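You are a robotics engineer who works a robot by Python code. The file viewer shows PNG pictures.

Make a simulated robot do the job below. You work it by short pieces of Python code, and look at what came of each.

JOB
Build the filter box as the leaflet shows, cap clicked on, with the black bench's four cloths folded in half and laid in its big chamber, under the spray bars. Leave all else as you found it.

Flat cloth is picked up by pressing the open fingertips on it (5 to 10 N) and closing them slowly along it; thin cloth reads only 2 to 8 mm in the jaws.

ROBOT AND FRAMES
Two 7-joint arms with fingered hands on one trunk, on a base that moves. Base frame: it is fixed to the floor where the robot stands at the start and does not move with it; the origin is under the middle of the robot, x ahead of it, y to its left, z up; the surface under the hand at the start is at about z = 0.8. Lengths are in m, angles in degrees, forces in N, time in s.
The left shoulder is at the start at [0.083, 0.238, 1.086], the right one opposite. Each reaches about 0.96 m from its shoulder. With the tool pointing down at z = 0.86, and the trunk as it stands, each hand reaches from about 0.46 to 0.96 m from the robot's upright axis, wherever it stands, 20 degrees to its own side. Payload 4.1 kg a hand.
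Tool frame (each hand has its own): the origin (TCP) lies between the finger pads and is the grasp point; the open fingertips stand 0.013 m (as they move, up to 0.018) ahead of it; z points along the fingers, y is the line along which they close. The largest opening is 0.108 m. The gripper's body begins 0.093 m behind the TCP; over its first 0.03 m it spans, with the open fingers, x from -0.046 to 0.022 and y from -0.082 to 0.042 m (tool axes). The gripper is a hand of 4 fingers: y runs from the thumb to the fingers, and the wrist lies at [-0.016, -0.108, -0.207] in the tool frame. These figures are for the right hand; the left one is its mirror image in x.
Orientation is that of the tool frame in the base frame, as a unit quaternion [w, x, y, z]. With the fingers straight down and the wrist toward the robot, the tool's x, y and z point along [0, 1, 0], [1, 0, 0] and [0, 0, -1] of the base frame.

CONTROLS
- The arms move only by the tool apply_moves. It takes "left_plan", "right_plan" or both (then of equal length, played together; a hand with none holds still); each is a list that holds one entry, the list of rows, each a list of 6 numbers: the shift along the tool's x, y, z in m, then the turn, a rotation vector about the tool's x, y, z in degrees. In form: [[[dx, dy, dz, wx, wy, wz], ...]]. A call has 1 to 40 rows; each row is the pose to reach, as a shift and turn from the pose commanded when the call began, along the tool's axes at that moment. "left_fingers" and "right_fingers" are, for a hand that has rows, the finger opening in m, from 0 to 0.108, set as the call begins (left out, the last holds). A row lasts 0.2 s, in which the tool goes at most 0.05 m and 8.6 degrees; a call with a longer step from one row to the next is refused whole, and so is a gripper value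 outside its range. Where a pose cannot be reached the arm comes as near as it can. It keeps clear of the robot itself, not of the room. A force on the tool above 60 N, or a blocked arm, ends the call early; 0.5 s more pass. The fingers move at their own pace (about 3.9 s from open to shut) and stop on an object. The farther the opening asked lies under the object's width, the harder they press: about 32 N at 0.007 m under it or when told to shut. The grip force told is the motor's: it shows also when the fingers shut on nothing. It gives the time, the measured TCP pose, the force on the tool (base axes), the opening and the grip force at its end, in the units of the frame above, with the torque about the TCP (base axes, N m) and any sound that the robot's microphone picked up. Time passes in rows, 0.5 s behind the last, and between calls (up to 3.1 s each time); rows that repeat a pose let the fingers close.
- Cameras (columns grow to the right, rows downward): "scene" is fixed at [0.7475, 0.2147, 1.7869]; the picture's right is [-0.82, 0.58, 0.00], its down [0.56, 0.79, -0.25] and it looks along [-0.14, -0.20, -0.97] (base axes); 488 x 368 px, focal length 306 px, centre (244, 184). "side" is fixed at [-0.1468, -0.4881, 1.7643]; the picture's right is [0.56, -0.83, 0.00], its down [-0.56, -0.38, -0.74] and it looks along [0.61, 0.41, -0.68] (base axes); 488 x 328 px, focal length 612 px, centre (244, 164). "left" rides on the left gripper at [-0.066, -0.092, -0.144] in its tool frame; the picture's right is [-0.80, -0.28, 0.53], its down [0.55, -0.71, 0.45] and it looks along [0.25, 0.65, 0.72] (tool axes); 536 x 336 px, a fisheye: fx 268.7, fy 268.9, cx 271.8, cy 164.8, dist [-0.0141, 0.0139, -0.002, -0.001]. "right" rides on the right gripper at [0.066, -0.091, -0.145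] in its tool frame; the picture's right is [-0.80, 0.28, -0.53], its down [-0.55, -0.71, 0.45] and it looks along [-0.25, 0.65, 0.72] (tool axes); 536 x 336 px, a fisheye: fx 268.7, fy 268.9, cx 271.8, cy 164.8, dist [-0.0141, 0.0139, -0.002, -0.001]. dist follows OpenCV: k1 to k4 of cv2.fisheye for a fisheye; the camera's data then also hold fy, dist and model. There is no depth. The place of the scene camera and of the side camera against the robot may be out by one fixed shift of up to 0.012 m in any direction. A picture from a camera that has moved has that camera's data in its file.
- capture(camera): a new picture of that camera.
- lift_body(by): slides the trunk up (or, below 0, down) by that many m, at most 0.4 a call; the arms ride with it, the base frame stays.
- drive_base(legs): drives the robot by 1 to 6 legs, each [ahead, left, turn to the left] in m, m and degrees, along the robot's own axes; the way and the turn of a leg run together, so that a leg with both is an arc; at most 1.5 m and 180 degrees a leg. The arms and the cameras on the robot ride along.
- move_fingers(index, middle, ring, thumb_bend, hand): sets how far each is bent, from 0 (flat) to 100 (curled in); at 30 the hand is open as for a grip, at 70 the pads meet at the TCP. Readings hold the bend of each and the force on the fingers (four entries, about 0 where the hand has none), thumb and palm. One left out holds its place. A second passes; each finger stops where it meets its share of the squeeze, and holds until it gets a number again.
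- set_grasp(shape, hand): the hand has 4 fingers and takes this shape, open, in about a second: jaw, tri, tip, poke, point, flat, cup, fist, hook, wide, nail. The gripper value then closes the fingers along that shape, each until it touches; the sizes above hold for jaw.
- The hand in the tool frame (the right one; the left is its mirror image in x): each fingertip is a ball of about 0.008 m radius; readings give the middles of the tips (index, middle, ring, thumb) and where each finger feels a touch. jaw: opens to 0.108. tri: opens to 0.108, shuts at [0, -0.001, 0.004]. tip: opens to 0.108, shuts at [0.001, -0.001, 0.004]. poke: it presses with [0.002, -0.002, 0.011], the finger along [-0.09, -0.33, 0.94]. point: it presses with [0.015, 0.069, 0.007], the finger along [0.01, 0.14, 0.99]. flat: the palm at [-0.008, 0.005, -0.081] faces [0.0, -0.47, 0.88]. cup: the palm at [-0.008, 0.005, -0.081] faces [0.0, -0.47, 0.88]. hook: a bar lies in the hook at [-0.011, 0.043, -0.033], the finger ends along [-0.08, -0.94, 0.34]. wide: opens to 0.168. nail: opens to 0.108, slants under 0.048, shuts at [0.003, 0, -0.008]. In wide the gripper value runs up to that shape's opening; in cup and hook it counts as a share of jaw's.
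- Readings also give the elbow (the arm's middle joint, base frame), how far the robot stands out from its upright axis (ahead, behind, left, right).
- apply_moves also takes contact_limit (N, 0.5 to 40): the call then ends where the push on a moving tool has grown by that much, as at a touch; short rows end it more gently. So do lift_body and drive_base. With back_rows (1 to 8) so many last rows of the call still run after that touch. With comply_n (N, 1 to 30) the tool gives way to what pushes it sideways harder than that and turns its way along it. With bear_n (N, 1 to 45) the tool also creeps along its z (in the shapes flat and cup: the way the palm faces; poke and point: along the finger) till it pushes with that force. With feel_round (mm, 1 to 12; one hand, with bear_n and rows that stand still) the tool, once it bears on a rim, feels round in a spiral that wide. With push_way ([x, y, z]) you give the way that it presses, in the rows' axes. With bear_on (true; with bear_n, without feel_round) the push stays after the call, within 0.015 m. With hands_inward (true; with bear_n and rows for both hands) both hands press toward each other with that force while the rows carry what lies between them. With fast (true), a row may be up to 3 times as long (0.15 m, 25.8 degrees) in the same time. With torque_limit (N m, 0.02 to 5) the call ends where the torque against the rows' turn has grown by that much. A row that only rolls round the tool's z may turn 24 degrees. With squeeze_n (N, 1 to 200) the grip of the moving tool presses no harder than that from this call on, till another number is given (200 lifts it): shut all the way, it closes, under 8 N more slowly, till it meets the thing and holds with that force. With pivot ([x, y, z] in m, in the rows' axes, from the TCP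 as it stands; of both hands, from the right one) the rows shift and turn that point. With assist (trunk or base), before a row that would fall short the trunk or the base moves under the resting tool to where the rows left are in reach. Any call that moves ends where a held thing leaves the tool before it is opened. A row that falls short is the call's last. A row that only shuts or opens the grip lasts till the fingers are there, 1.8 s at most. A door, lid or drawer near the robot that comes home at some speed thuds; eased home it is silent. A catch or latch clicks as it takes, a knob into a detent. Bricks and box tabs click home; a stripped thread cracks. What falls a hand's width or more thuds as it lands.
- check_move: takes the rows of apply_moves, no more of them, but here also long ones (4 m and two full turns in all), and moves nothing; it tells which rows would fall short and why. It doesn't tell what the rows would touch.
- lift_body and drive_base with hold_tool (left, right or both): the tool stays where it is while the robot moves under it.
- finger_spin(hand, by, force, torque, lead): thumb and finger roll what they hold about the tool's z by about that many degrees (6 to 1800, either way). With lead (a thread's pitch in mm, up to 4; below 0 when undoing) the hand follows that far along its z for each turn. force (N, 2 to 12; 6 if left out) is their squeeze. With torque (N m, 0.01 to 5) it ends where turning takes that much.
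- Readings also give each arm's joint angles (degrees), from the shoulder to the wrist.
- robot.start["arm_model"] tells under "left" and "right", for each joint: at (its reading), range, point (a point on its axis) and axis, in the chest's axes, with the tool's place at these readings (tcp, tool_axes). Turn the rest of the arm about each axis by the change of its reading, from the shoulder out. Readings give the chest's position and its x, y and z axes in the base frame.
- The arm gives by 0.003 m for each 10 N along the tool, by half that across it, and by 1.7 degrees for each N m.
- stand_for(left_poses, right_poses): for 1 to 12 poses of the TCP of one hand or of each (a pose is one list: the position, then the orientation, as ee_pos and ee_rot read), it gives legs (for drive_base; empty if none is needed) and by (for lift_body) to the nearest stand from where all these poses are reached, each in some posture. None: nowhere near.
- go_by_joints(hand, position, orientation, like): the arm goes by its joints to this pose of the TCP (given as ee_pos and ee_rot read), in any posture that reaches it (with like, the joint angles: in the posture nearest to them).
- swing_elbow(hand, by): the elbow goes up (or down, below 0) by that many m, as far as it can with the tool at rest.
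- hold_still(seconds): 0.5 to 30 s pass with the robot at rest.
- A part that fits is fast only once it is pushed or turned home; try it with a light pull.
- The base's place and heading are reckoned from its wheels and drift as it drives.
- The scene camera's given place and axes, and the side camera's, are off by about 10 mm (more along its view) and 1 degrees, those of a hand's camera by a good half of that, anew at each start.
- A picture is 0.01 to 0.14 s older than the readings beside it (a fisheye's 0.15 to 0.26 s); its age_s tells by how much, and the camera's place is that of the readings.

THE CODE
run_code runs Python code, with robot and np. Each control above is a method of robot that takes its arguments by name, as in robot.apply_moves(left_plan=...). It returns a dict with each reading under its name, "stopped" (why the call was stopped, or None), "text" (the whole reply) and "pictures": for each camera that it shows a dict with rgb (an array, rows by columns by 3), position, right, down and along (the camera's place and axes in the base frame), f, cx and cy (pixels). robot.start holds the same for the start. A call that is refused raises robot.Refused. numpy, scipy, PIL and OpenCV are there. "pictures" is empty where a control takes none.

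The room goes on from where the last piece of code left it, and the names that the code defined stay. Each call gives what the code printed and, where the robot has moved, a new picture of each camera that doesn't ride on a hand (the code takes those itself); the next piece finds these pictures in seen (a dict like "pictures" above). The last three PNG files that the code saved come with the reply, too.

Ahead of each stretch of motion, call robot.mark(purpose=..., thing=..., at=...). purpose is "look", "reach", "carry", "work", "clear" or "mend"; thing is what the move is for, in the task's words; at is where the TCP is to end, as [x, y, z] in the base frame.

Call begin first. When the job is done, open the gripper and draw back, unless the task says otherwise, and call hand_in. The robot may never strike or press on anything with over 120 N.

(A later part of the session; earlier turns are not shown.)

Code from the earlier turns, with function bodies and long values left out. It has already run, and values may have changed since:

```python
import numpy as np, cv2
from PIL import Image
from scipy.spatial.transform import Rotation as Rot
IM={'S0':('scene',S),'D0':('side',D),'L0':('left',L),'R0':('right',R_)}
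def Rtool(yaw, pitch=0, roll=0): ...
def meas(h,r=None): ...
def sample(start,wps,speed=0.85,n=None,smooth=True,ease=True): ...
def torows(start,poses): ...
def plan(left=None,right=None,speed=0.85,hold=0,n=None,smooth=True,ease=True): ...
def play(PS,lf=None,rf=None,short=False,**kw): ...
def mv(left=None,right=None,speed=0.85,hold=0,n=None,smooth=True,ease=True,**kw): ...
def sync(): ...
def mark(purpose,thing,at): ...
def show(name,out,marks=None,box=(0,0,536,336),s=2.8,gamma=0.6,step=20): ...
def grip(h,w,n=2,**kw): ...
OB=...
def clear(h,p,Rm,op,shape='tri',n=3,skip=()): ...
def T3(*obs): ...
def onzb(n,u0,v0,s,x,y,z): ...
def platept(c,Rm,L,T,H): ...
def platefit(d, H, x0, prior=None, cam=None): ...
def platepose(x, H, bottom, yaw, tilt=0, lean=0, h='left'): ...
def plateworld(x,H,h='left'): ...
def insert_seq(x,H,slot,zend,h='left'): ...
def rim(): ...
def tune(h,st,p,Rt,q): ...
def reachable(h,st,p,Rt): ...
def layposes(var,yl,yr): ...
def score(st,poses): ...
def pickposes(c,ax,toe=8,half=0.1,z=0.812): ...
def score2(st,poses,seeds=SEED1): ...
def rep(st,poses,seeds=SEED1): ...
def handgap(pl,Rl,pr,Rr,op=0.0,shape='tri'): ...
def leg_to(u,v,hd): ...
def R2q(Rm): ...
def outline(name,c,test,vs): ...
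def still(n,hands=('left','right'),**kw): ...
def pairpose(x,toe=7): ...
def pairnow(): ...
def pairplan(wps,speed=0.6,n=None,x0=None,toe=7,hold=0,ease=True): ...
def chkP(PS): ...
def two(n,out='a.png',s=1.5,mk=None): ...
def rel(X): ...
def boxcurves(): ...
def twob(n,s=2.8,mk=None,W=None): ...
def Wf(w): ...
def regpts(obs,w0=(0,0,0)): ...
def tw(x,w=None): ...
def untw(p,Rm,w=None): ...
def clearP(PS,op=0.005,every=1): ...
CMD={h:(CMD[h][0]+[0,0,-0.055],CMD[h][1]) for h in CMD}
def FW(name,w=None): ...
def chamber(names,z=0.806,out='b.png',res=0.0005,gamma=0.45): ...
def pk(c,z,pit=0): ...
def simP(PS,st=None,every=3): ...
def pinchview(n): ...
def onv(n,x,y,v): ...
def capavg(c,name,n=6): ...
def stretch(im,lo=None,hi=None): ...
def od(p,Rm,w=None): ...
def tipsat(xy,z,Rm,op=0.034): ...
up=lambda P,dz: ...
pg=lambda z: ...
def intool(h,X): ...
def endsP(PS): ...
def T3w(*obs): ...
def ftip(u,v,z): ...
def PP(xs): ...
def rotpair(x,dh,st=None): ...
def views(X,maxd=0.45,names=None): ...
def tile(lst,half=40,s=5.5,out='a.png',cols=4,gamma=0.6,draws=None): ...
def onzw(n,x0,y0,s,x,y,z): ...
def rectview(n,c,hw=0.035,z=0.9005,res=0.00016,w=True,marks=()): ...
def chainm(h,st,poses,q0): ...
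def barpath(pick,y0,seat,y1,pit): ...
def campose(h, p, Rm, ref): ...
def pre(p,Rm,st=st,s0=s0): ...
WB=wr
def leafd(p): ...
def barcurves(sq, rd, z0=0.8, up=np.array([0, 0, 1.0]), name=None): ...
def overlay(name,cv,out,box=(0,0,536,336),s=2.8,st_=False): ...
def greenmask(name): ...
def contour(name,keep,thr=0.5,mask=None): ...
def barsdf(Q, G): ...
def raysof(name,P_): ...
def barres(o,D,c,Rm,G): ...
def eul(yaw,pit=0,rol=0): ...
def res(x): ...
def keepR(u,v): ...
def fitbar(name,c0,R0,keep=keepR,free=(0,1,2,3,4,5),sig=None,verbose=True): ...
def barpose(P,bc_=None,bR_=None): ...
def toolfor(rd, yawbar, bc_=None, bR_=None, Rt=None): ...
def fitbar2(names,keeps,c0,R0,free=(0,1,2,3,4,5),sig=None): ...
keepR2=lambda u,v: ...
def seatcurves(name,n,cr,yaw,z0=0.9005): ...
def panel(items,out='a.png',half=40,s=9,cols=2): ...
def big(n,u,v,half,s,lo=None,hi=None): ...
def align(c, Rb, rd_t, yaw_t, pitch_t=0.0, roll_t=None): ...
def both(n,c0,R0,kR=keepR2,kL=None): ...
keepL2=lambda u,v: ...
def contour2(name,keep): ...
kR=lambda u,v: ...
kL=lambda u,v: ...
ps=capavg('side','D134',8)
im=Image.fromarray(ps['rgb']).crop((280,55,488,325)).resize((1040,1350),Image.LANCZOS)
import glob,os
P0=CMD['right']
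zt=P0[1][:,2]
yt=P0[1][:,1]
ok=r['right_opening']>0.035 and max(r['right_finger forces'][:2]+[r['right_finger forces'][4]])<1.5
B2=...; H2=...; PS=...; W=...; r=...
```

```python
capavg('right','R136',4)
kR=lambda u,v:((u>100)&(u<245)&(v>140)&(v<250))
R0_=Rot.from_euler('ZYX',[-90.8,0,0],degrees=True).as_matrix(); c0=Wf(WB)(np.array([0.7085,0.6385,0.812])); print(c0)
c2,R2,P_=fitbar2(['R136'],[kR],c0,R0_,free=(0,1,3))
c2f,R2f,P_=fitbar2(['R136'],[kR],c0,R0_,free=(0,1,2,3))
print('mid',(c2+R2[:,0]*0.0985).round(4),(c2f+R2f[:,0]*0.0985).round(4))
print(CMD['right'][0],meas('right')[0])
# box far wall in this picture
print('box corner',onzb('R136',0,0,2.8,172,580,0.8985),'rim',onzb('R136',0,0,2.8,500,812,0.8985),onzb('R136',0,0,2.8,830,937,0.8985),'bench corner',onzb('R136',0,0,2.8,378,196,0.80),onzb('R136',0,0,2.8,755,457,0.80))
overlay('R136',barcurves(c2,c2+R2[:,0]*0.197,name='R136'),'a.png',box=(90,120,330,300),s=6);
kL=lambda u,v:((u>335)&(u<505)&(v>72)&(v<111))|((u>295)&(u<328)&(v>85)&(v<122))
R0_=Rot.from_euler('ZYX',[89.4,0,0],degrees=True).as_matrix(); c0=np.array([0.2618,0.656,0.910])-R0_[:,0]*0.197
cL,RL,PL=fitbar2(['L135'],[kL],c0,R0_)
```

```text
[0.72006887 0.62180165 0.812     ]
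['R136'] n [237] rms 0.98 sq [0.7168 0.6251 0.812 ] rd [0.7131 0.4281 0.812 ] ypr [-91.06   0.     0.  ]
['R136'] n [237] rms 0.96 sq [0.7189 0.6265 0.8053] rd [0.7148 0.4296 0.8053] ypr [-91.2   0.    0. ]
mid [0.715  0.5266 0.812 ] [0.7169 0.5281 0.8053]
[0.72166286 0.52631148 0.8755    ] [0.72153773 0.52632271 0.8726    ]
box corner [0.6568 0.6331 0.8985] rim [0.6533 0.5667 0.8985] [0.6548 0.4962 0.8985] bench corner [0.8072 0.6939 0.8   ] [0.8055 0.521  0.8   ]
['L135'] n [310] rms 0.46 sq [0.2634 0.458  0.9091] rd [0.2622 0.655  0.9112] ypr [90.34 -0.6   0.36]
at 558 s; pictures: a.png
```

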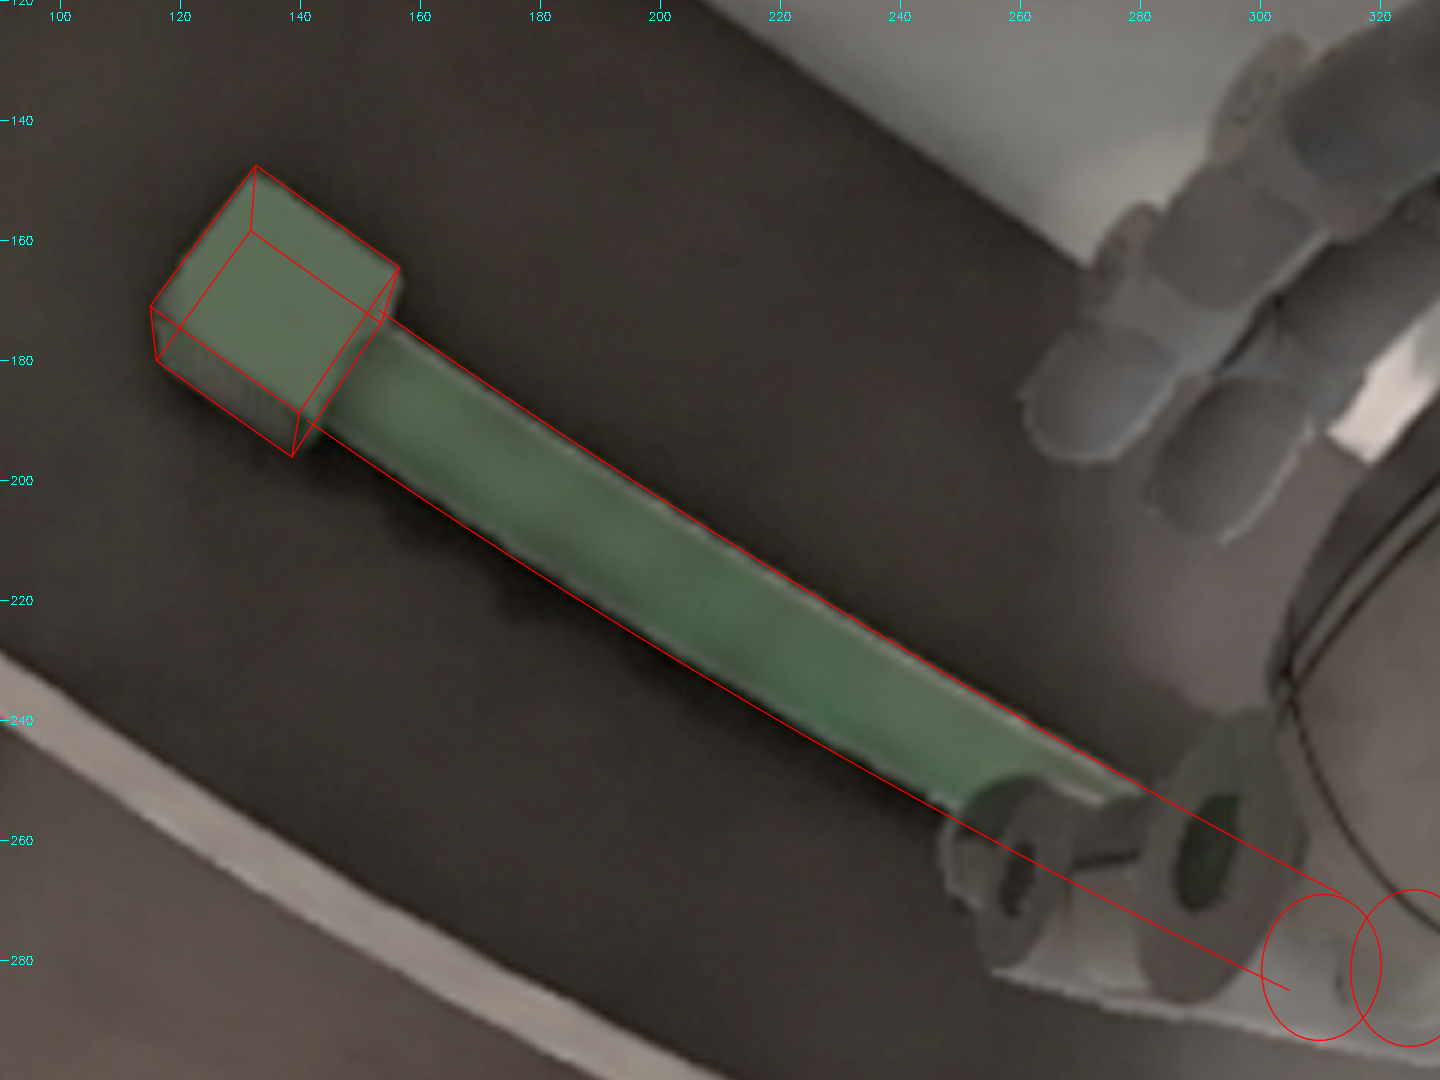

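```python
sync()
G2=(np.array([0.7163,0.5268,0.8156]),Rtool(-1.1,-8))
mark('reach','spray bar 2',G2[0])
r=mv(right=[(np.array([0.7185,0.5267,0.84]),G2[1]),G2],n=7,hold=1,rf=0.03,contact_limit=8,smooth=True)
print(r['right_touch'])
if r['right_ft_force'][2]<4 and abs(meas('right')[0][2]-0.8156)<0.003:
    r=grip('right',0.0,n=2,squeeze_n=20); print(r['right_touch'])
capavg('right','R137',4); show('R137','a.png')
```

```text
t 560.9 stopped: None
  TEXT: right joints allow a turn about the tool's z of: [30.0, -80.0]
  right p [0.7159 0.527  0.8165] yaw -1.3 z [-0.143  0.008 -0.99 ] F [ 0.5 -1.7  0.4] T [0.36 0.13 0.21] open 0.0289 grip 0.1 [0.9, 0.0, 0.0, 0.0, 0.0, 0.0]
    q [36.6, 29.7, -31.0, 53.9, 15.4, -70.0, 78.0] elbow [0.444 0.235 1.096] tips [[0.0091, 0.0239, 0.0043], [-0.0099, 0.0228, 0.0037], [-0.0264, -0.0073, -0.0605], [-0.0011, -0.0236, 0.0028]] chest z 1.3457
[[0.0051, 0.0242, 0.0129], None, None, None]
t 562.6 stopped: None
  TEXT: right joints allow a turn about the tool's z of: [30.0, -80.0]
  right p [0.7158 0.5269 0.816 ] yaw -1.3 z [-0.143  0.008 -0.99 ] F [ 0.6 -1.2 -0.6] T [0.32 0.23 0.22] open 0.0133 grip 20.1 [9.8, 8.5, 0.0, 0.0, 18.4, 0.0]
    q [36.6, 29.7, -31.0, 53.9, 15.4, -70.0, 78.0] elbow [0.444 0.235 1.096] tips [[0.0089, 0.0135, 0.0043], [-0.0102, 0.014, 0.0039], [-0.0269, -0.0064, -0.0672], [-0.0001, -0.0129, 0.001]] chest z 1.3456
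[[0.0093, 0.0094, 0.0025], [-0.0098, 0.0083, 0.0031], None, [-0.0002, -0.0068, 0.0021]]
at 563 s; pictures: scene, side, a.png
```

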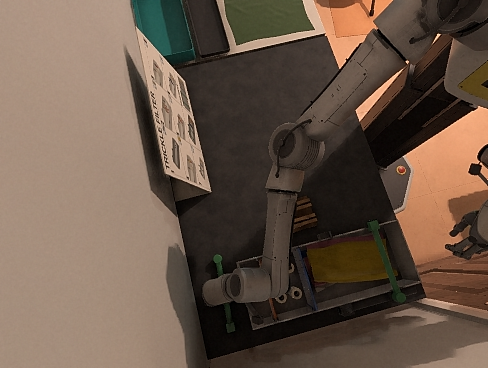

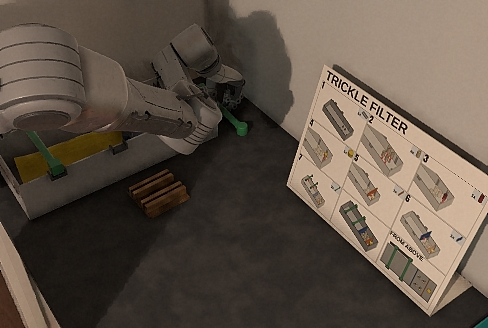

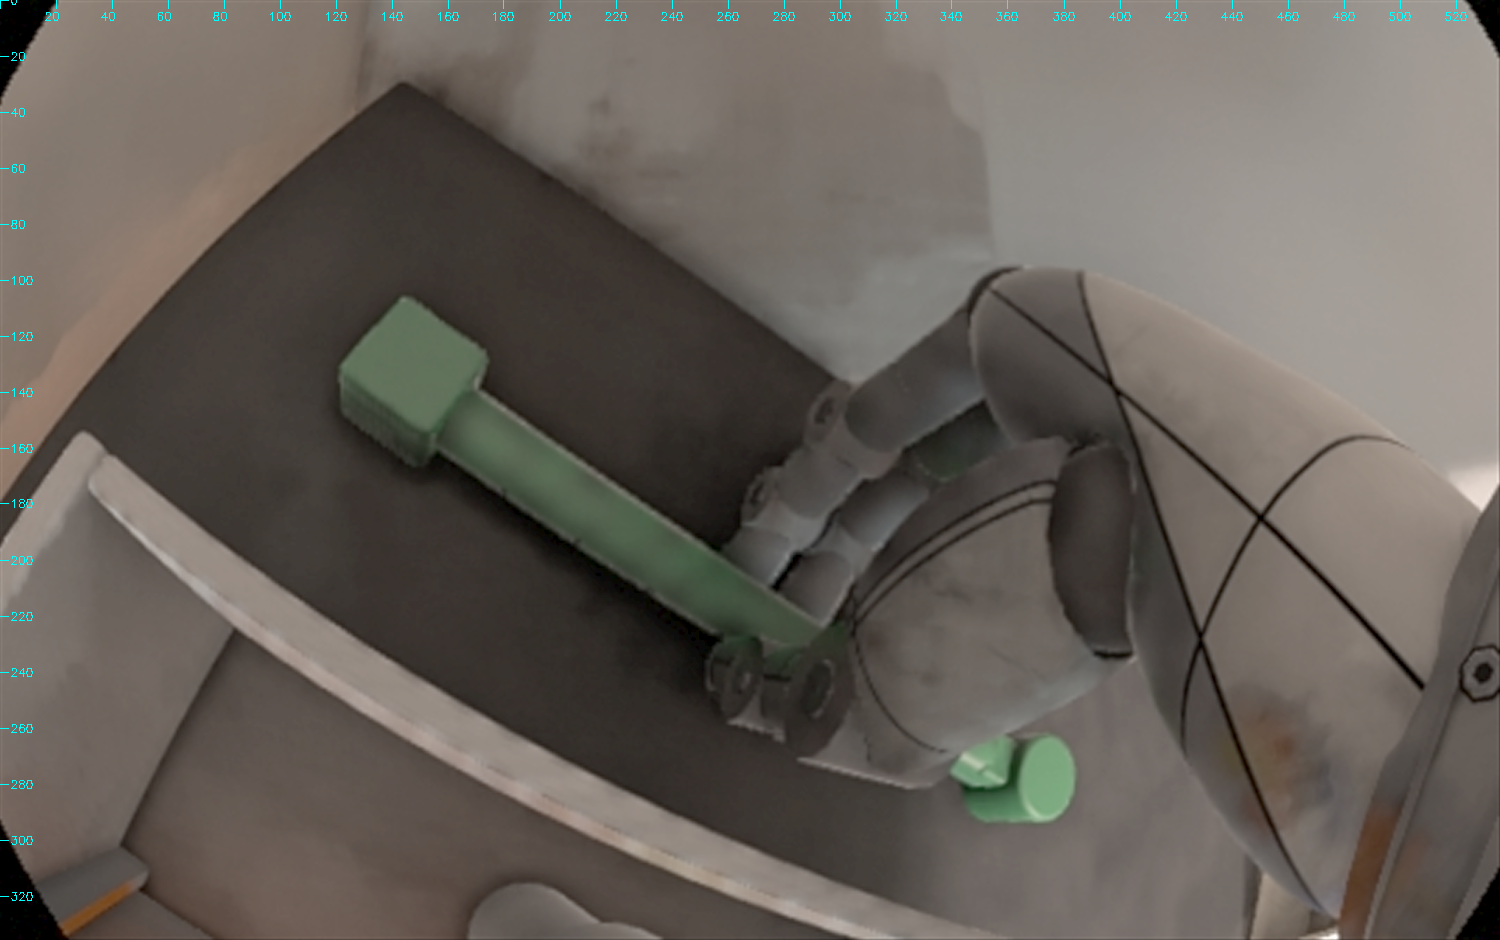

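```python
c2,R2,P_=fitbar2(['R137'],[keepR2],c2,R2)
pm,Rm_=meas('right'); bc=Rm_.T@(c2-pm); bR=Rm_.T@R2; print(bc.round(4),(bc+bR[:,0]*0.197).round(4))
for z in (0.9165,): print('far apex L',onzb('L135',270,0,5.5,503,232,z),' near was',onzb('L127',302,88,16,255,190,z))
print('far pad corner',onzb('L135',270,0,5.5,468,312,0.898),'near',onzb('L135',270,0,5.5,230,650,0.898))
print('far cheek foot',onzb('L135',270,0,5.5,1240,222,0.898),'near',onzb('L135',270,0,5.5,1215,684,0.898))
NIP2=np.array([0.4037,0.6549])
H3=toolfor([*NIP2,0.942],89.35,Rt=Rtool(180,-8)); print(H3[0])
P0=CMD['right']
W=[(P0[0]+[0.003,0,0.06],P0[1]),(np.array([0.712,0.527,0.945]),Rtool(3,-8)),(np.array([0.655,0.53,0.98]),Rtool(38,-8)),(np.array([0.54,0.54,0.985]),Rtool(110,-8)),(np.array([0.435,0.553,0.972]),Rtool(172,-8)),H3]
PS=plan(right=W,speed=0.82,hold=1)
simP(PS); chkP(PS)
for P in PS['right']:
    c,rd,Rb=barpose(P); pts=np.array([untw(c+(rd-c)*s_,np.eye(3))[0] for s_ in np.linspace(0,1,21)])
    dm=min((round(float(f(pts).min()-0.018),3),k) for k,f in OB.items() if k!='bench')
    print(P[0].round(3),'bar',dm,'hand',clear('right',*untw(*P),0.015,'tri',1,skip=('bench',)))
Pe=(H3[0]-[0,0,0.031],H3[1]); print(clear('right',*untw(*Pe),0.015,'tri',3),clear('right',*untw(*Pe),0.035,'tri',3))
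```

```text
['R137'] n [319] rms 0.63 sq [0.7206 0.6258 0.8092] rd [0.7086 0.4292 0.8144] ypr [-93.47  -1.52   2.27]
[0.0989 0.0036 0.0069] [-0.0979 -0.0047  0.0018]
far apex L [0.3983 0.6484 0.9165]  near was [0.2613 0.6543 0.9165]
far pad corner [0.3895 0.6674 0.898 ] near [0.248  0.6693 0.898 ]
far cheek foot [0.3847 0.4482 0.898 ] near [0.2425 0.4486 0.898 ]
[0.40141902 0.55694102 0.94312897]
right 0 [0.718 0.527 0.838] err 0.000 0.0 marg 43 [ 38.  31. -31.  55.  16. -72.  77.] elb [0.45 0.24 1.1 ]
right 3 [0.71  0.527 0.95 ] err 0.000 0.0 marg 29 [ 37.  38. -28.  75.  22. -86.  71.] elb [0.48 0.2  1.13]
right 6 [0.676 0.529 0.975] err 0.000 0.0 marg 33 [ 35.  45. -31.  88.  31. -82.  58.] elb [0.5  0.16 1.14]
right 9 [0.64  0.531 0.981] err 0.000 0.0 marg 41 [ 34.  51. -35.  95.  41. -74.  45.] elb [0.51 0.13 1.16]
right 12 [0.606 0.534 0.983] err 0.000 0.0 marg 45 [ 36.  56. -40.  99.  52. -66.  28.] elb [0.53 0.12 1.19]
right 15 [0.573 0.537 0.985] err 0.000 0.0 marg 43 [ 39.  59. -44. 101.  64. -61.   9.] elb [0.54 0.12 1.21]
right 18 [0.539 0.54  0.985] err 0.000 0.0 marg 43 [ 43.  59. -48. 101.  77. -61. -13.] elb [0.54 0.13 1.23]
right 21 [0.508 0.544 0.984] err 0.000 0.0 marg 44 [ 47.  58. -51. 100.  88. -65. -34.] elb [0.54 0.15 1.23]
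right 24 [0.475 0.548 0.98 ] err 0.000 0.0 marg 44 [ 51.  54. -54.  98.  95. -71. -53.] elb [0.54 0.18 1.24]
right 27 [0.43  0.554 0.97 ] err 0.000 0.0 marg 38 [ 55.  50. -59.  97.  99. -77. -69.] elb [0.53 0.22 1.24]
right 30 [0.401 0.557 0.943] err 0.000 0.0 marg 39 [ 56.  47. -63.  96.  98. -76. -74.] elb [0.52 0.24 1.23]
31 rows: right hand would fall short: row 29, 30, 31 (row 29: joint 6, 7 at its end (1 is at the shoulder); short by 0.01 m and 139.0 degrees; another posture of the arm reaches the last pose; with assist the robot looks for a place from which the rows are in reach)
right 
[0.718 0.527 0.838] bar (0.037, 'boxF') hand [(0.0144, 'boxF', 'thumb')]
[0.719 0.527 0.879] bar (0.038, 'boxF') hand [(0.0248, 'boxF', 'thumb')]
[0.717 0.527 0.919] bar (0.04, 'boxF') hand [(0.0294, 'backwall', 'middle')]
[0.71  0.527 0.95 ] bar (0.041, 'boxF') hand [(0.0359, 'backwall', 'middle')]
[0.7   0.527 0.961] bar (0.039, 'boxF') hand [(0.045, 'backwall', 'middle')]
[0.689 0.528 0.969] bar (0.043, 'boxF') hand [(0.0576, 'backwall', 'middle')]
[0.676 0.529 0.975] bar (0.05, 'boxL') hand [(0.0651, 'boxF', 'thumb')]
[0.663 0.53  0.979] bar (0.054, 'boxL') hand [(0.065, 'boxF', 'index')]
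[0.651 0.53  0.98 ] bar (0.057, 'boxL') hand [(0.0657, 'boxF', 'index')]
[0.64  0.531 0.981] bar (0.059, 'boxF') hand [(0.0667, 'boxF', 'middle')]
[0.628 0.532 0.982] bar (0.06, 'boxF') hand [(0.0682, 'boxF', 'middle')]
[0.617 0.533 0.983] bar (0.061, 'blueIn') hand [(0.0714, 'boxF', 'middle')]
[0.606 0.534 0.983] bar (0.054, 'blueIn') hand [(0.0762, 'boxF', 'middle')]
[0.595 0.535 0.984] bar (0.05, 'blueIn') hand [(0.0825, 'boxF', 'middle')]
[0.584 0.536 0.984] bar (0.049, 'blueIn') hand [(0.09, 'boxF', 'middle')]
[0.573 0.537 0.985] bar (0.05, 'blueIn') hand [(0.0951, 'blueIn', 'index')]
[0.562 0.538 0.985] bar (0.05, 'blueIn') hand [(0.086, 'blueIn', 'index')]
[0.55  0.539 0.985] bar (0.051, 'blueIn') hand [(0.0778, 'blueIn', 'index')]
[0.539 0.54  0.985] bar (0.051, 'blueIn') hand [(0.0708, 'blueIn', 'index')]
[0.528 0.541 0.985] bar (0.051, 'blueIn') hand [(0.0656, 'blueIn', 'index')]
[0.518 0.542 0.984] bar (0.051, 'blueIn') hand [(0.062, 'blueIn', 'index')]
[0.508 0.544 0.984] bar (0.049, 'cradles') hand [(0.0598, 'blueIn', 'index')]
[0.497 0.545 0.983] bar (0.046, 'cradles') hand [(0.0587, 'blueIn', 'index')]
[0.487 0.546 0.981] bar (0.043, 'cradles') hand [(0.0572, 'blueIn', 'middle')]
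[0.475 0.548 0.98 ] bar (0.04, 'cradles') hand [(0.057, 'blueIn', 'middle')]
[0.462 0.55  0.977] bar (0.037, 'cradles') hand [(0.0575, 'blueIn', 'thumb')]
[0.447 0.551 0.974] bar (0.034, 'cradles') hand [(0.0569, 'blueIn', 'thumb')]
[0.43  0.554 0.97 ] bar (0.029, 'cradles') hand [(0.0593, 'blueIn', 'thumb')]
[0.411 0.556 0.952] bar (0.012, 'cradles') hand [(0.0589, 'blueIn', 'thumb')]
[0.401 0.557 0.943] bar (0.003, 'cradles') hand [(0.0621, 'blueIn', 'thumb')]
[0.401 0.557 0.943] bar (0.003, 'cradles') hand [(0.0621, 'blueIn', 'thumb')]
[(0.0497, 'manif', 'ring'), (0.0501, 'blueIn', 'thumb'), (0.0557, 'boxL', 'middle')] [(0.0416, 'blueIn', 'thumb'), (0.0497, 'manif', 'ring'), (0.056, 'boxL', 'middle')]
at 563 s; pictures: scene, side
```

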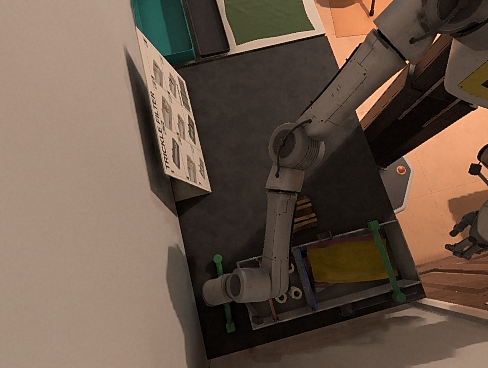

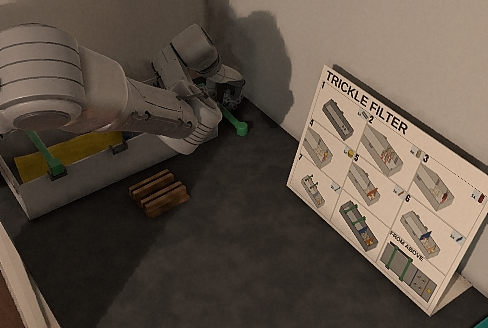

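```python
_torows=torows
def torows(start,ps):
    rows=np.array(_torows(start,ps),float)
    for i in range(1,len(rows)):
        w=rows[i,3:]; n=np.linalg.norm(w)
        if n>90:
            alt=w*(n-360)/n
            if np.linalg.norm(alt-rows[i-1,3:])<np.linalg.norm(w-rows[i-1,3:]): rows[i,3:]=alt
    return rows.tolist()
H3=(H3[0]+[0,0,0.003],H3[1]); W[-1]=H3; W[-2]=(np.array([0.425,0.555,0.975]),Rtool(176,-8))
PS=plan(right=W,speed=0.82,hold=1)
rr=chkP(PS)
if 'every row is in reach' in rr['text']:
    mark('carry','spray bar 2',H3[0]-[0,0,0.033])
    r=play(PS); print(r['right_touch'])
    capavg('left','L138',6); capavg('right','R138',6)
    show('L138','a.png',box=(270,0,536,170),s=5.5); show('R138','b.png')
```

```text
32 rows: every row is in reach
right 
t 569.5 stopped: None
  TEXT: right joints allow a turn about the tool's z of: [200.0, -140.0]
  right p [0.4008 0.5576 0.9476] yaw -178.6 z [ 0.134  0.003 -0.991] F [-0.7  0.6  0.7] T [ 0.06 -0.1   0.14] open 0.0125 grip 20.5 [8.7, 8.2, 0.0, 0.0, 17.0, 0.0]
    q [45.0, 40.6, -45.5, 97.6, 88.4, -89.9, -71.7] elbow [0.497 0.229 1.164] tips [[0.0104, 0.0137, 0.0039], [-0.0087, 0.0126, 0.0036], [-0.0265, -0.0057, -0.0713], [-0.0001, -0.0129, 0.001]] chest z 1.3472
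[[0.0097, 0.0079, 0.0032], [-0.0093, 0.0087, 0.0036], None, [0.0003, -0.0075, 0.0024]]
at 570 s; pictures: scene, side, a.png, b.png
```

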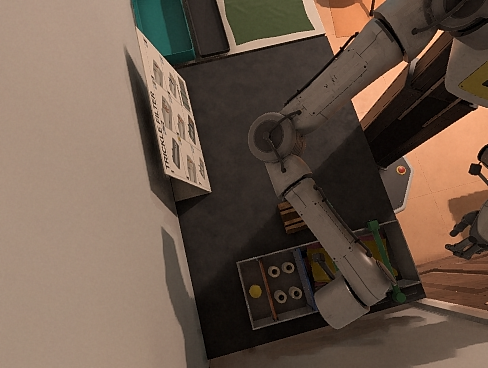

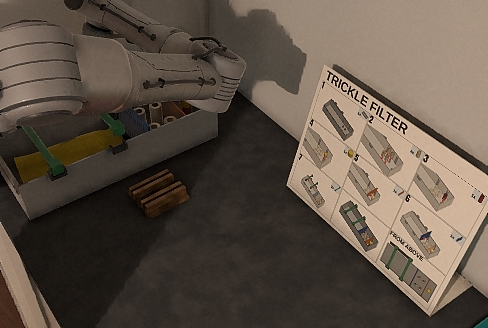

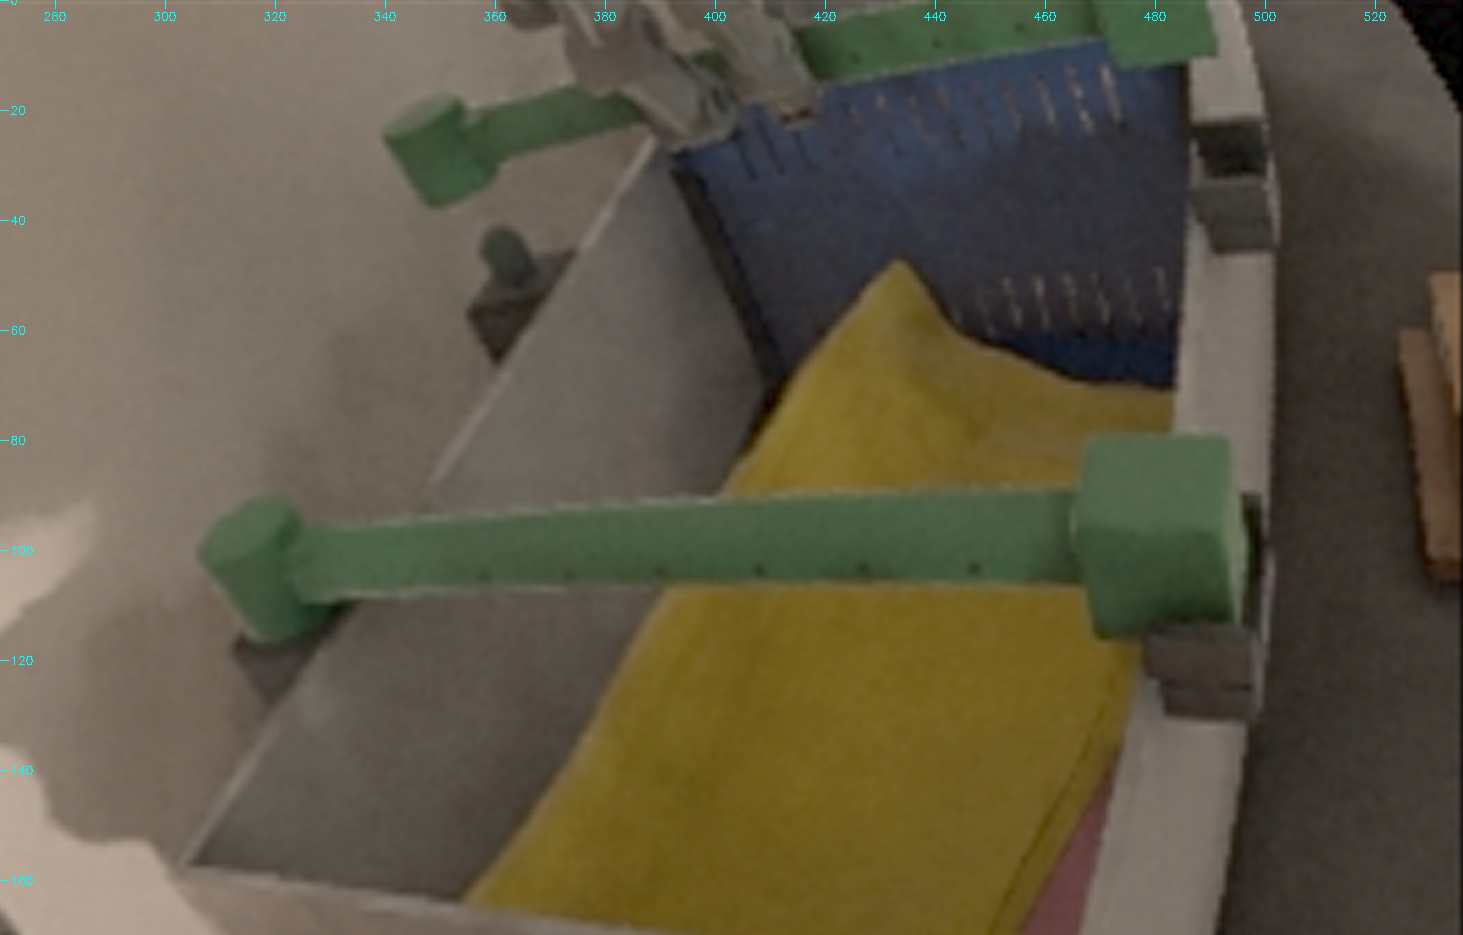

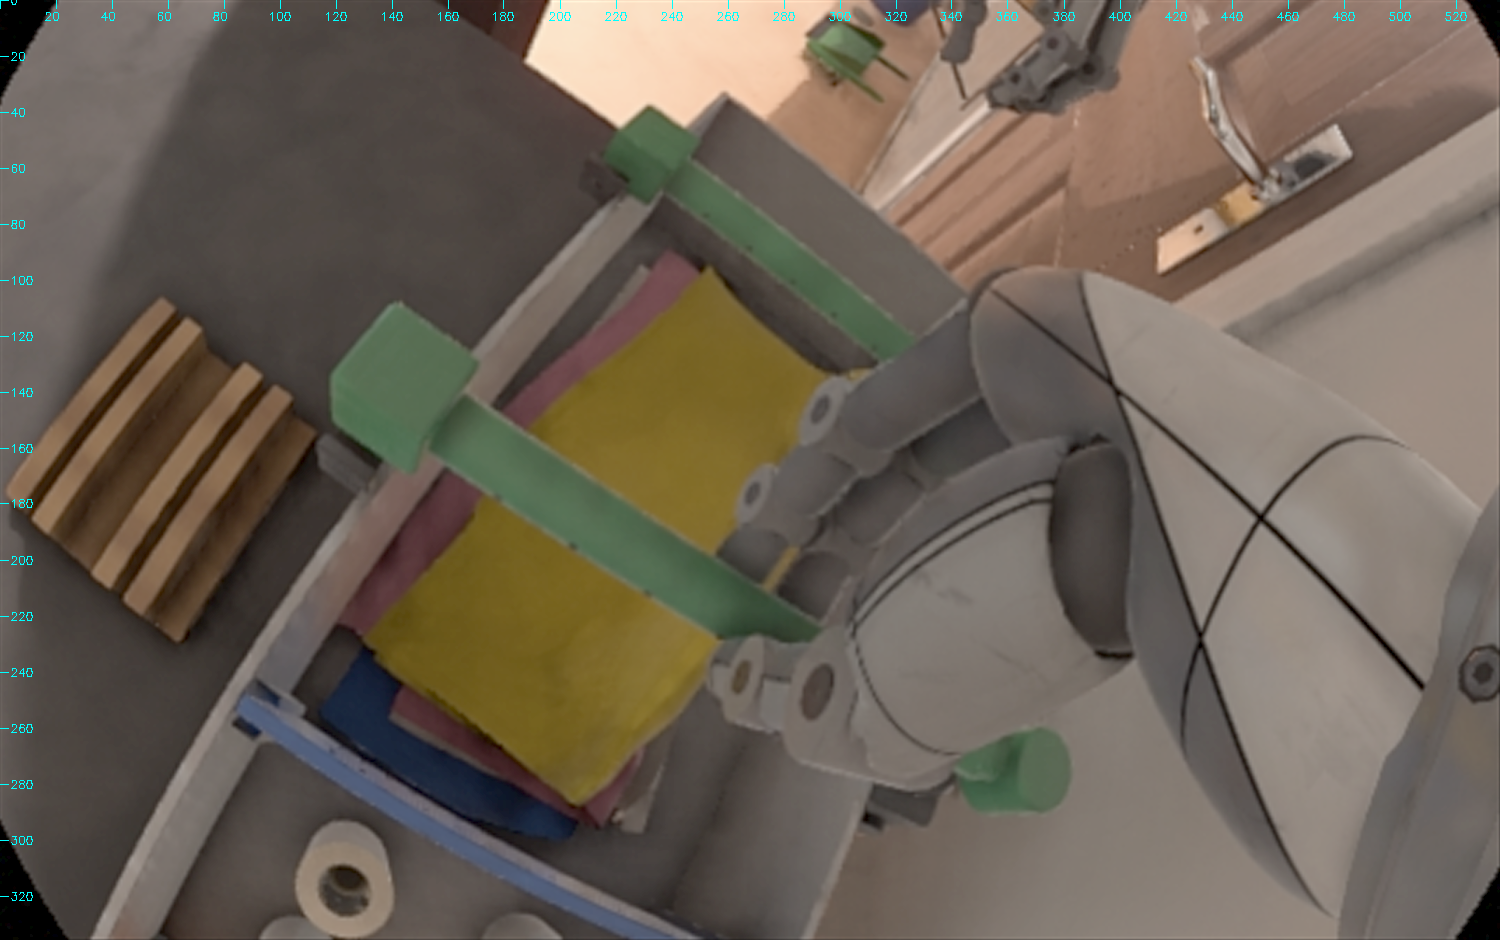

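```python
keepR3=lambda u,v:((u>100)&(u<250)&(v>100)&(v<235))|((u>340)&(u<390)&(v>255)&(v<300)&((u>363)|(v>279)))
c0,rd0,R0_=barpose(meas('right'))
cR,RR,PR=fitbar2(['R138'],[keepR3],c0,R0_)
kL=lambda u,v:((u>335)&(u<372)&(v>12)&(v<42))|((u>422)&(u<495)&(v>2)&(v<18))
cL,RL,PL=fitbar2(['L138'],[kL],cR,RR,sig=[3,3,3,3,3,1])
CR2=np.array([0.4018,0.4497])
cvL=seatcurves('L138',NIP2-[0,0.001],CR2,-0.65,0.898)+barcurves(cL,cL+RL[:,0]*0.197,up=RL[:,2])
cvR=seatcurves('R138',NIP2,CR2,-0.65,0.898)+barcurves(cR,cR+RR[:,0]*0.197,up=RR[:,2])
panel([('L138',357,40,cvL),('L138',485,30,cvL),('R138',345,278,cvR),('R138',135,155,cvR)],half=36,s=10)
panel([('L138',357,40,[]),('L138',485,30,[]),('R138',345,278,[]),('R138',135,155,[])],half=36,s=10,out='b.png')
```

```text
['R138'] n [311] rms 0.26 sq [0.4051 0.4585 0.9441] rd [0.4004 0.6555 0.9446] ypr [91.37 -0.16  0.44]
['L138'] n [129] rms 0.56 sq [0.4041 0.4574 0.9436] rd [0.4013 0.6543 0.9445] ypr [90.81 -0.26  1.01]
at 570 s; pictures: a.png, b.png
```

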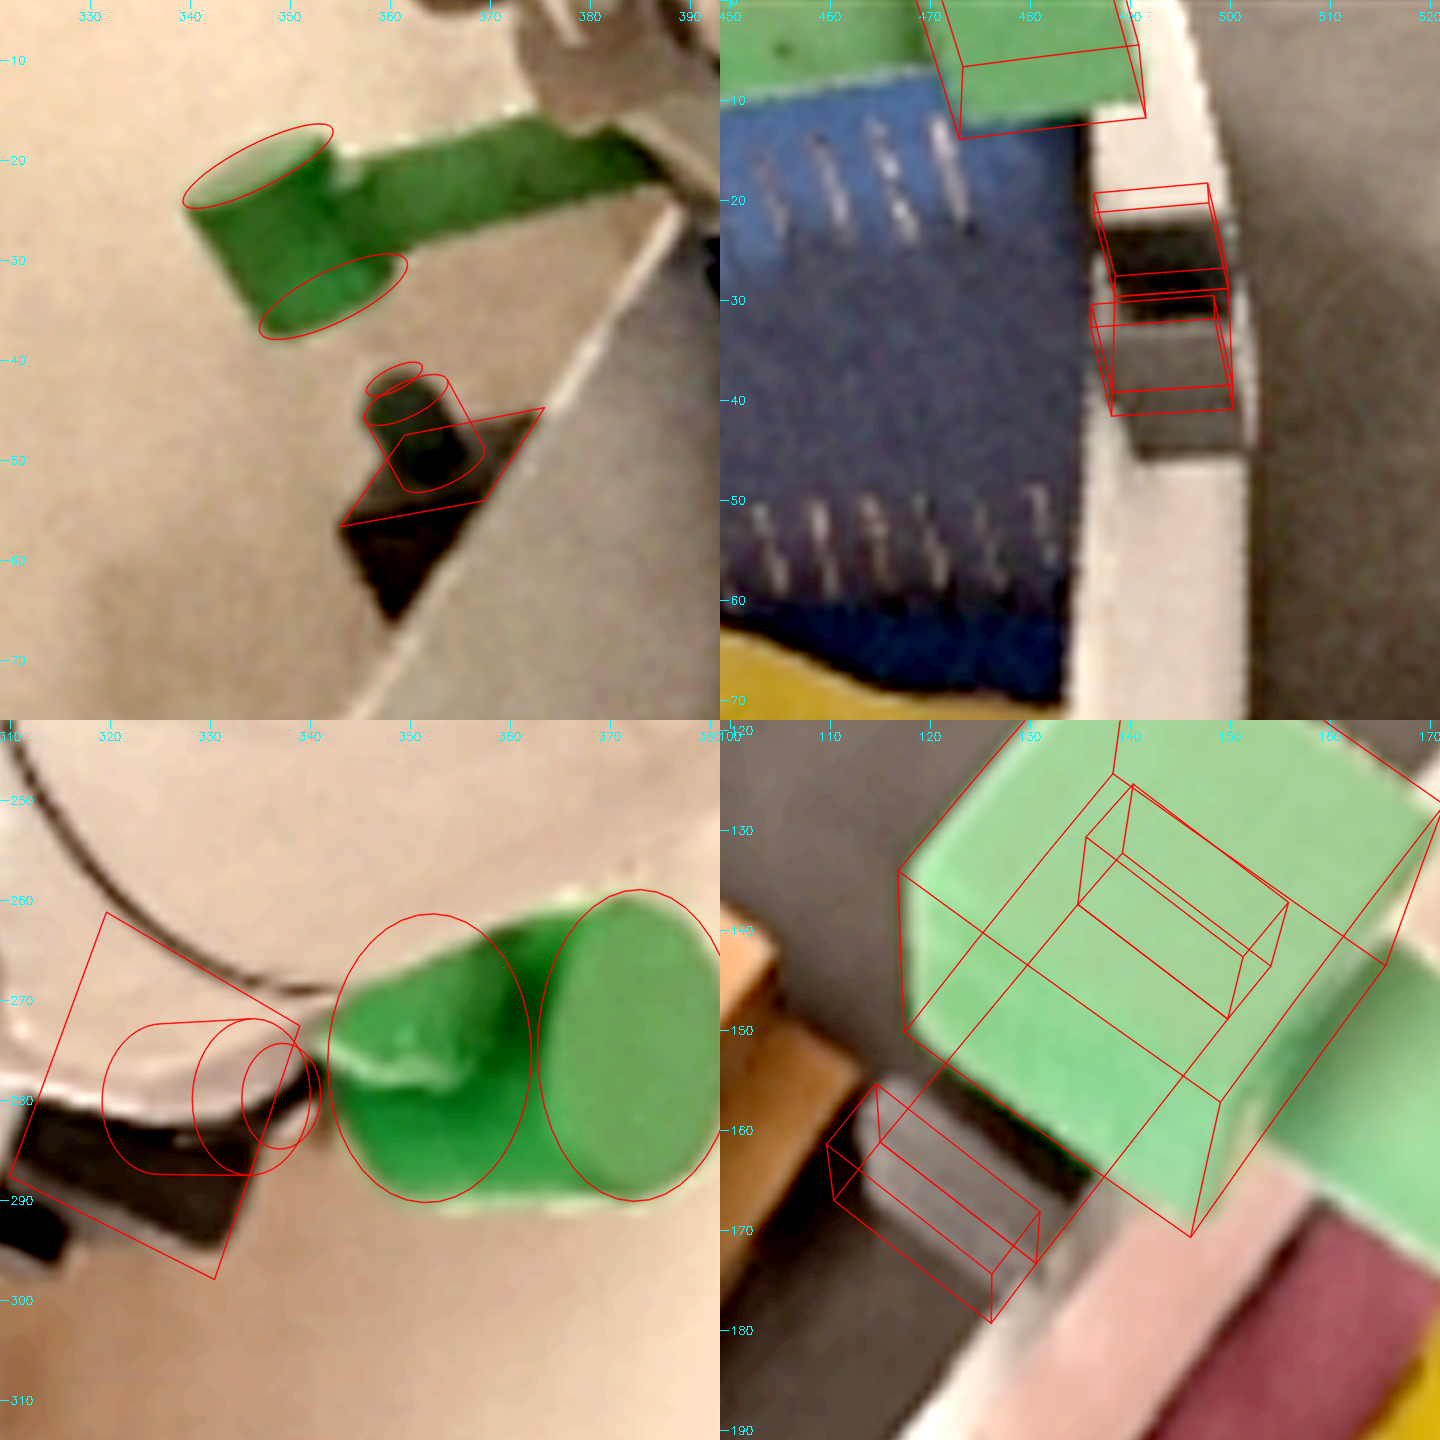

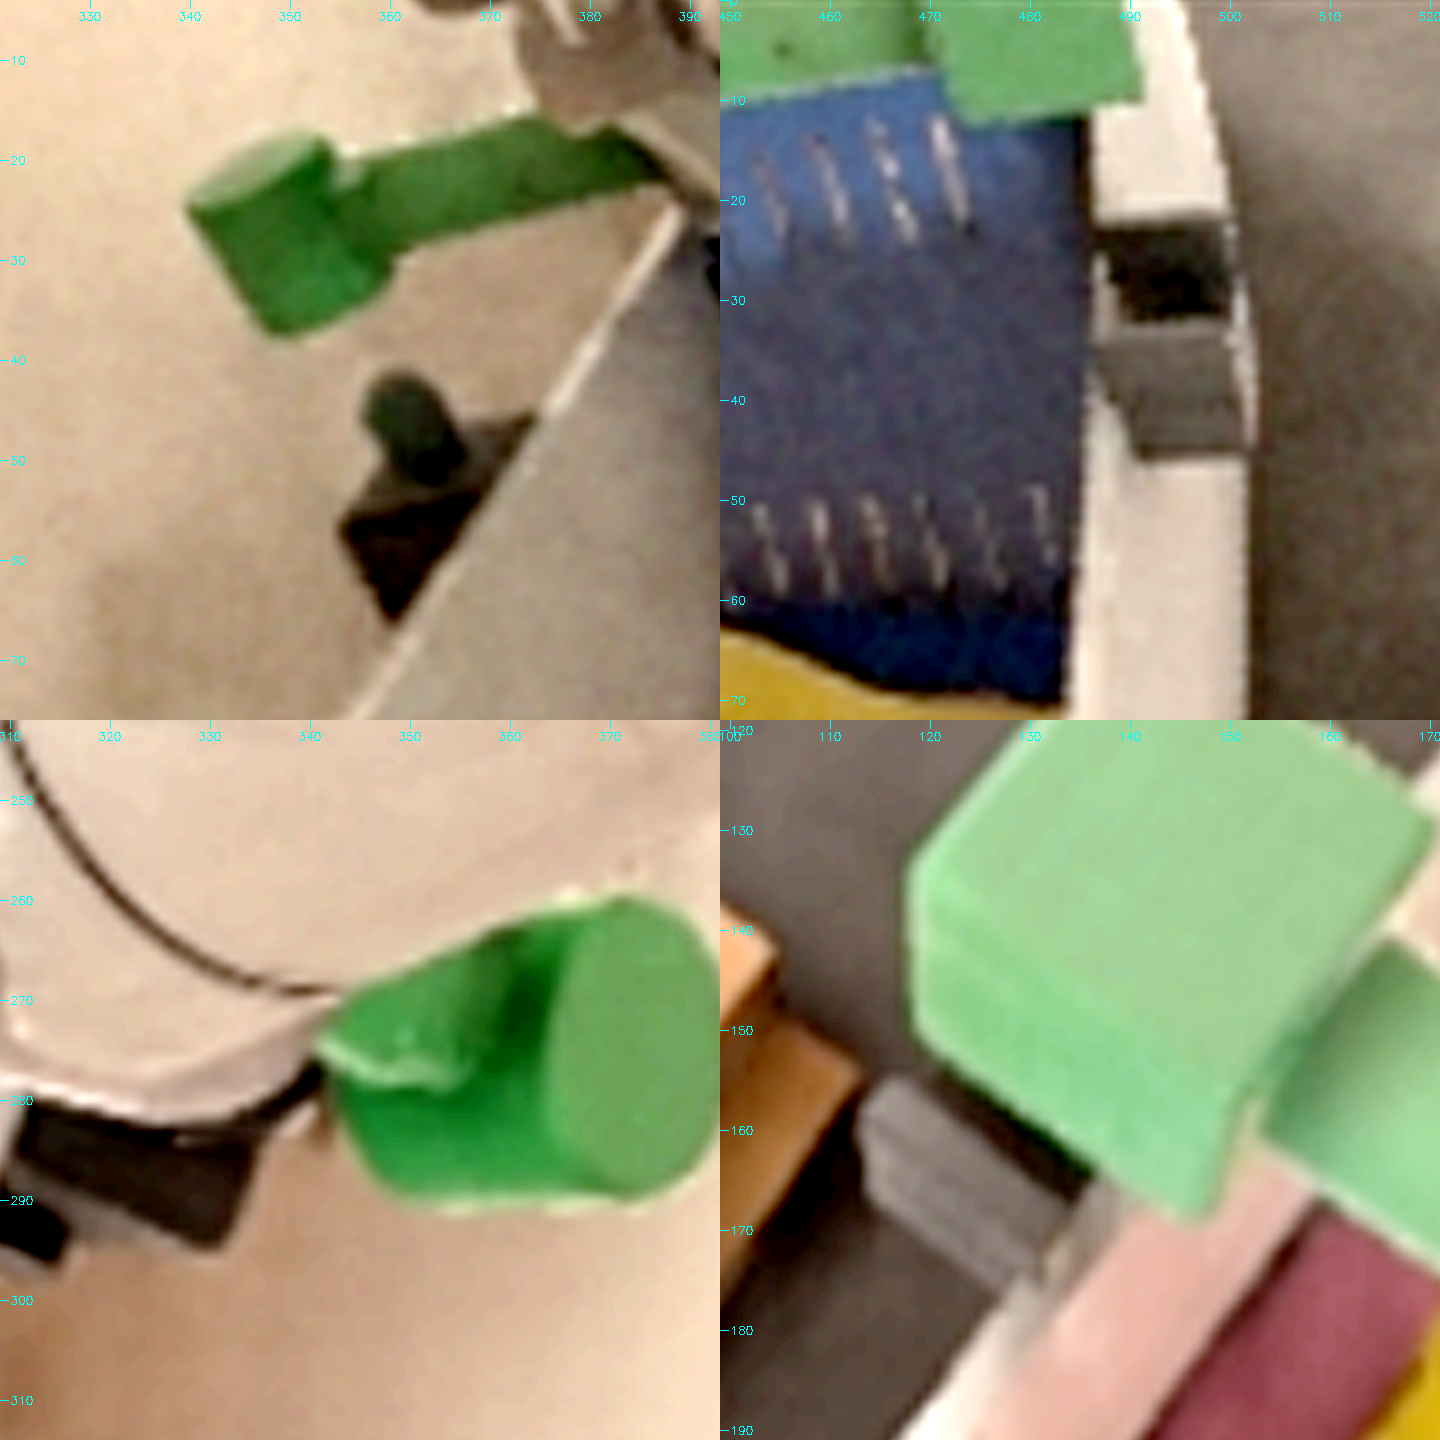

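```python
NIP2=np.array([0.4025,0.6546])
Ta=align(cR,RR,[*NIP2,0.932],89.5,0.0,0.3)
r=mv(right=[Ta],n=3,hold=0)
capavg('right','R139',3)
R0_=Rot.from_euler('ZYX',[89.5,0,0],degrees=True).as_matrix(); c0=np.array([*NIP2,0.932])-R0_[:,0]*0.197
cR,RR,PR=fitbar2(['R139'],[keepR3],c0,R0_)
rd=cR+RR[:,0]*0.197; e=np.linalg.norm(rd[:2]-NIP2); e2=abs(cR[0]-0.4008); print('err',e,e2)
if e<0.004 and e2<0.004:
    Tb=align(cR,RR,[*NIP2,0.929],89.5,0.0,0.3); Tc=(Tb[0]+[0,0,-0.0175],Tb[1])
    PS={'right':sample(CMD['right'],[Tb],n=1,ease=False)+sample(Tb,[Tc],n=6,ease=False)}
    r=play(PS,contact_limit=8); print(r['right_touch'])
    capavg('left','L140',4); capavg('right','R140',4)
    cR,RR,PR=fitbar2(['R140'],[keepR3],c0-[0,0,0.02],R0_)
    panel([('L140',360,42,[]),('L140',485,30,[]),('R140',355,278,[]),('R140',140,145,[])],half=36,s=10,out='b.png')
```

```text
t 570.6 stopped: None
  TEXT: right joints allow a turn about the tool's z of: [200.0, -140.0]
  right p [0.4    0.5577 0.9353] yaw 179.4 z [ 0.141  0.004 -0.99 ] F [1.4 0.8 0.6] T [0.02 0.21 0.18] open 0.0125 grip 20.2 [8.8, 8.2, 0.0, 0.0, 17.0, 0.0]
    q [43.9, 40.3, -45.9, 97.6, 86.5, -88.2, -70.6] elbow [0.494 0.226 1.157] tips [[0.0104, 0.0137, 0.0039], [-0.0087, 0.0126, 0.0036], [-0.0265, -0.0057, -0.0713], [-0.0001, -0.0129, 0.001]] chest z 1.3472
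['R139'] n [312] rms 0.25 sq [0.4008 0.4586 0.9317] rd [0.4029 0.6556 0.9327] ypr [89.4  -0.31  0.18]
err 0.0010435056923184182 2.7260306884491214e-05
t 572.8 stopped: stopped in row 7 (right hand): the force on the tool changed by as much as was asked; the commanded pose now lies on the row's line, as far along as the tool got
  TEXT: right joints allow a turn about the tool's z of: [190.0, -140.0] | stopped in row 7 (right hand): the force on the tool changed by as much as was asked; the commanded pose now lies on the row's line, as far along as the tool got
  right p [0.3997 0.5563 0.9193] yaw 179.5 z [ 0.139 -0.007 -0.99 ] F [0.2 0.4 1.4] T [0.14 0.05 0.02] open 0.0125 grip 20.2 [8.9, 8.7, 0.0, 0.0, 17.6, 0.0]
    q [43.3, 39.5, -46.7, 95.8, 85.8, -87.6, -71.9] elbow [0.49  0.227 1.151] tips [[0.0104, 0.0137, 0.0039], [-0.0087, 0.0126, 0.0036], [-0.0265, -0.0057, -0.0713], [-0.0001, -0.0129, 0.001]] chest z 1.3471
[[0.0097, 0.0078, 0.0025], [-0.0085, 0.0079, 0.0027], None, [-0.0007, -0.0082, 0.0022]]
['R140'] n [308] rms 0.25 sq [0.4017 0.4571 0.9209] rd [0.4014 0.6539 0.9124] ypr [90.09  2.46 -0.93]
at 573 s; pictures: scene, side, b.png
```

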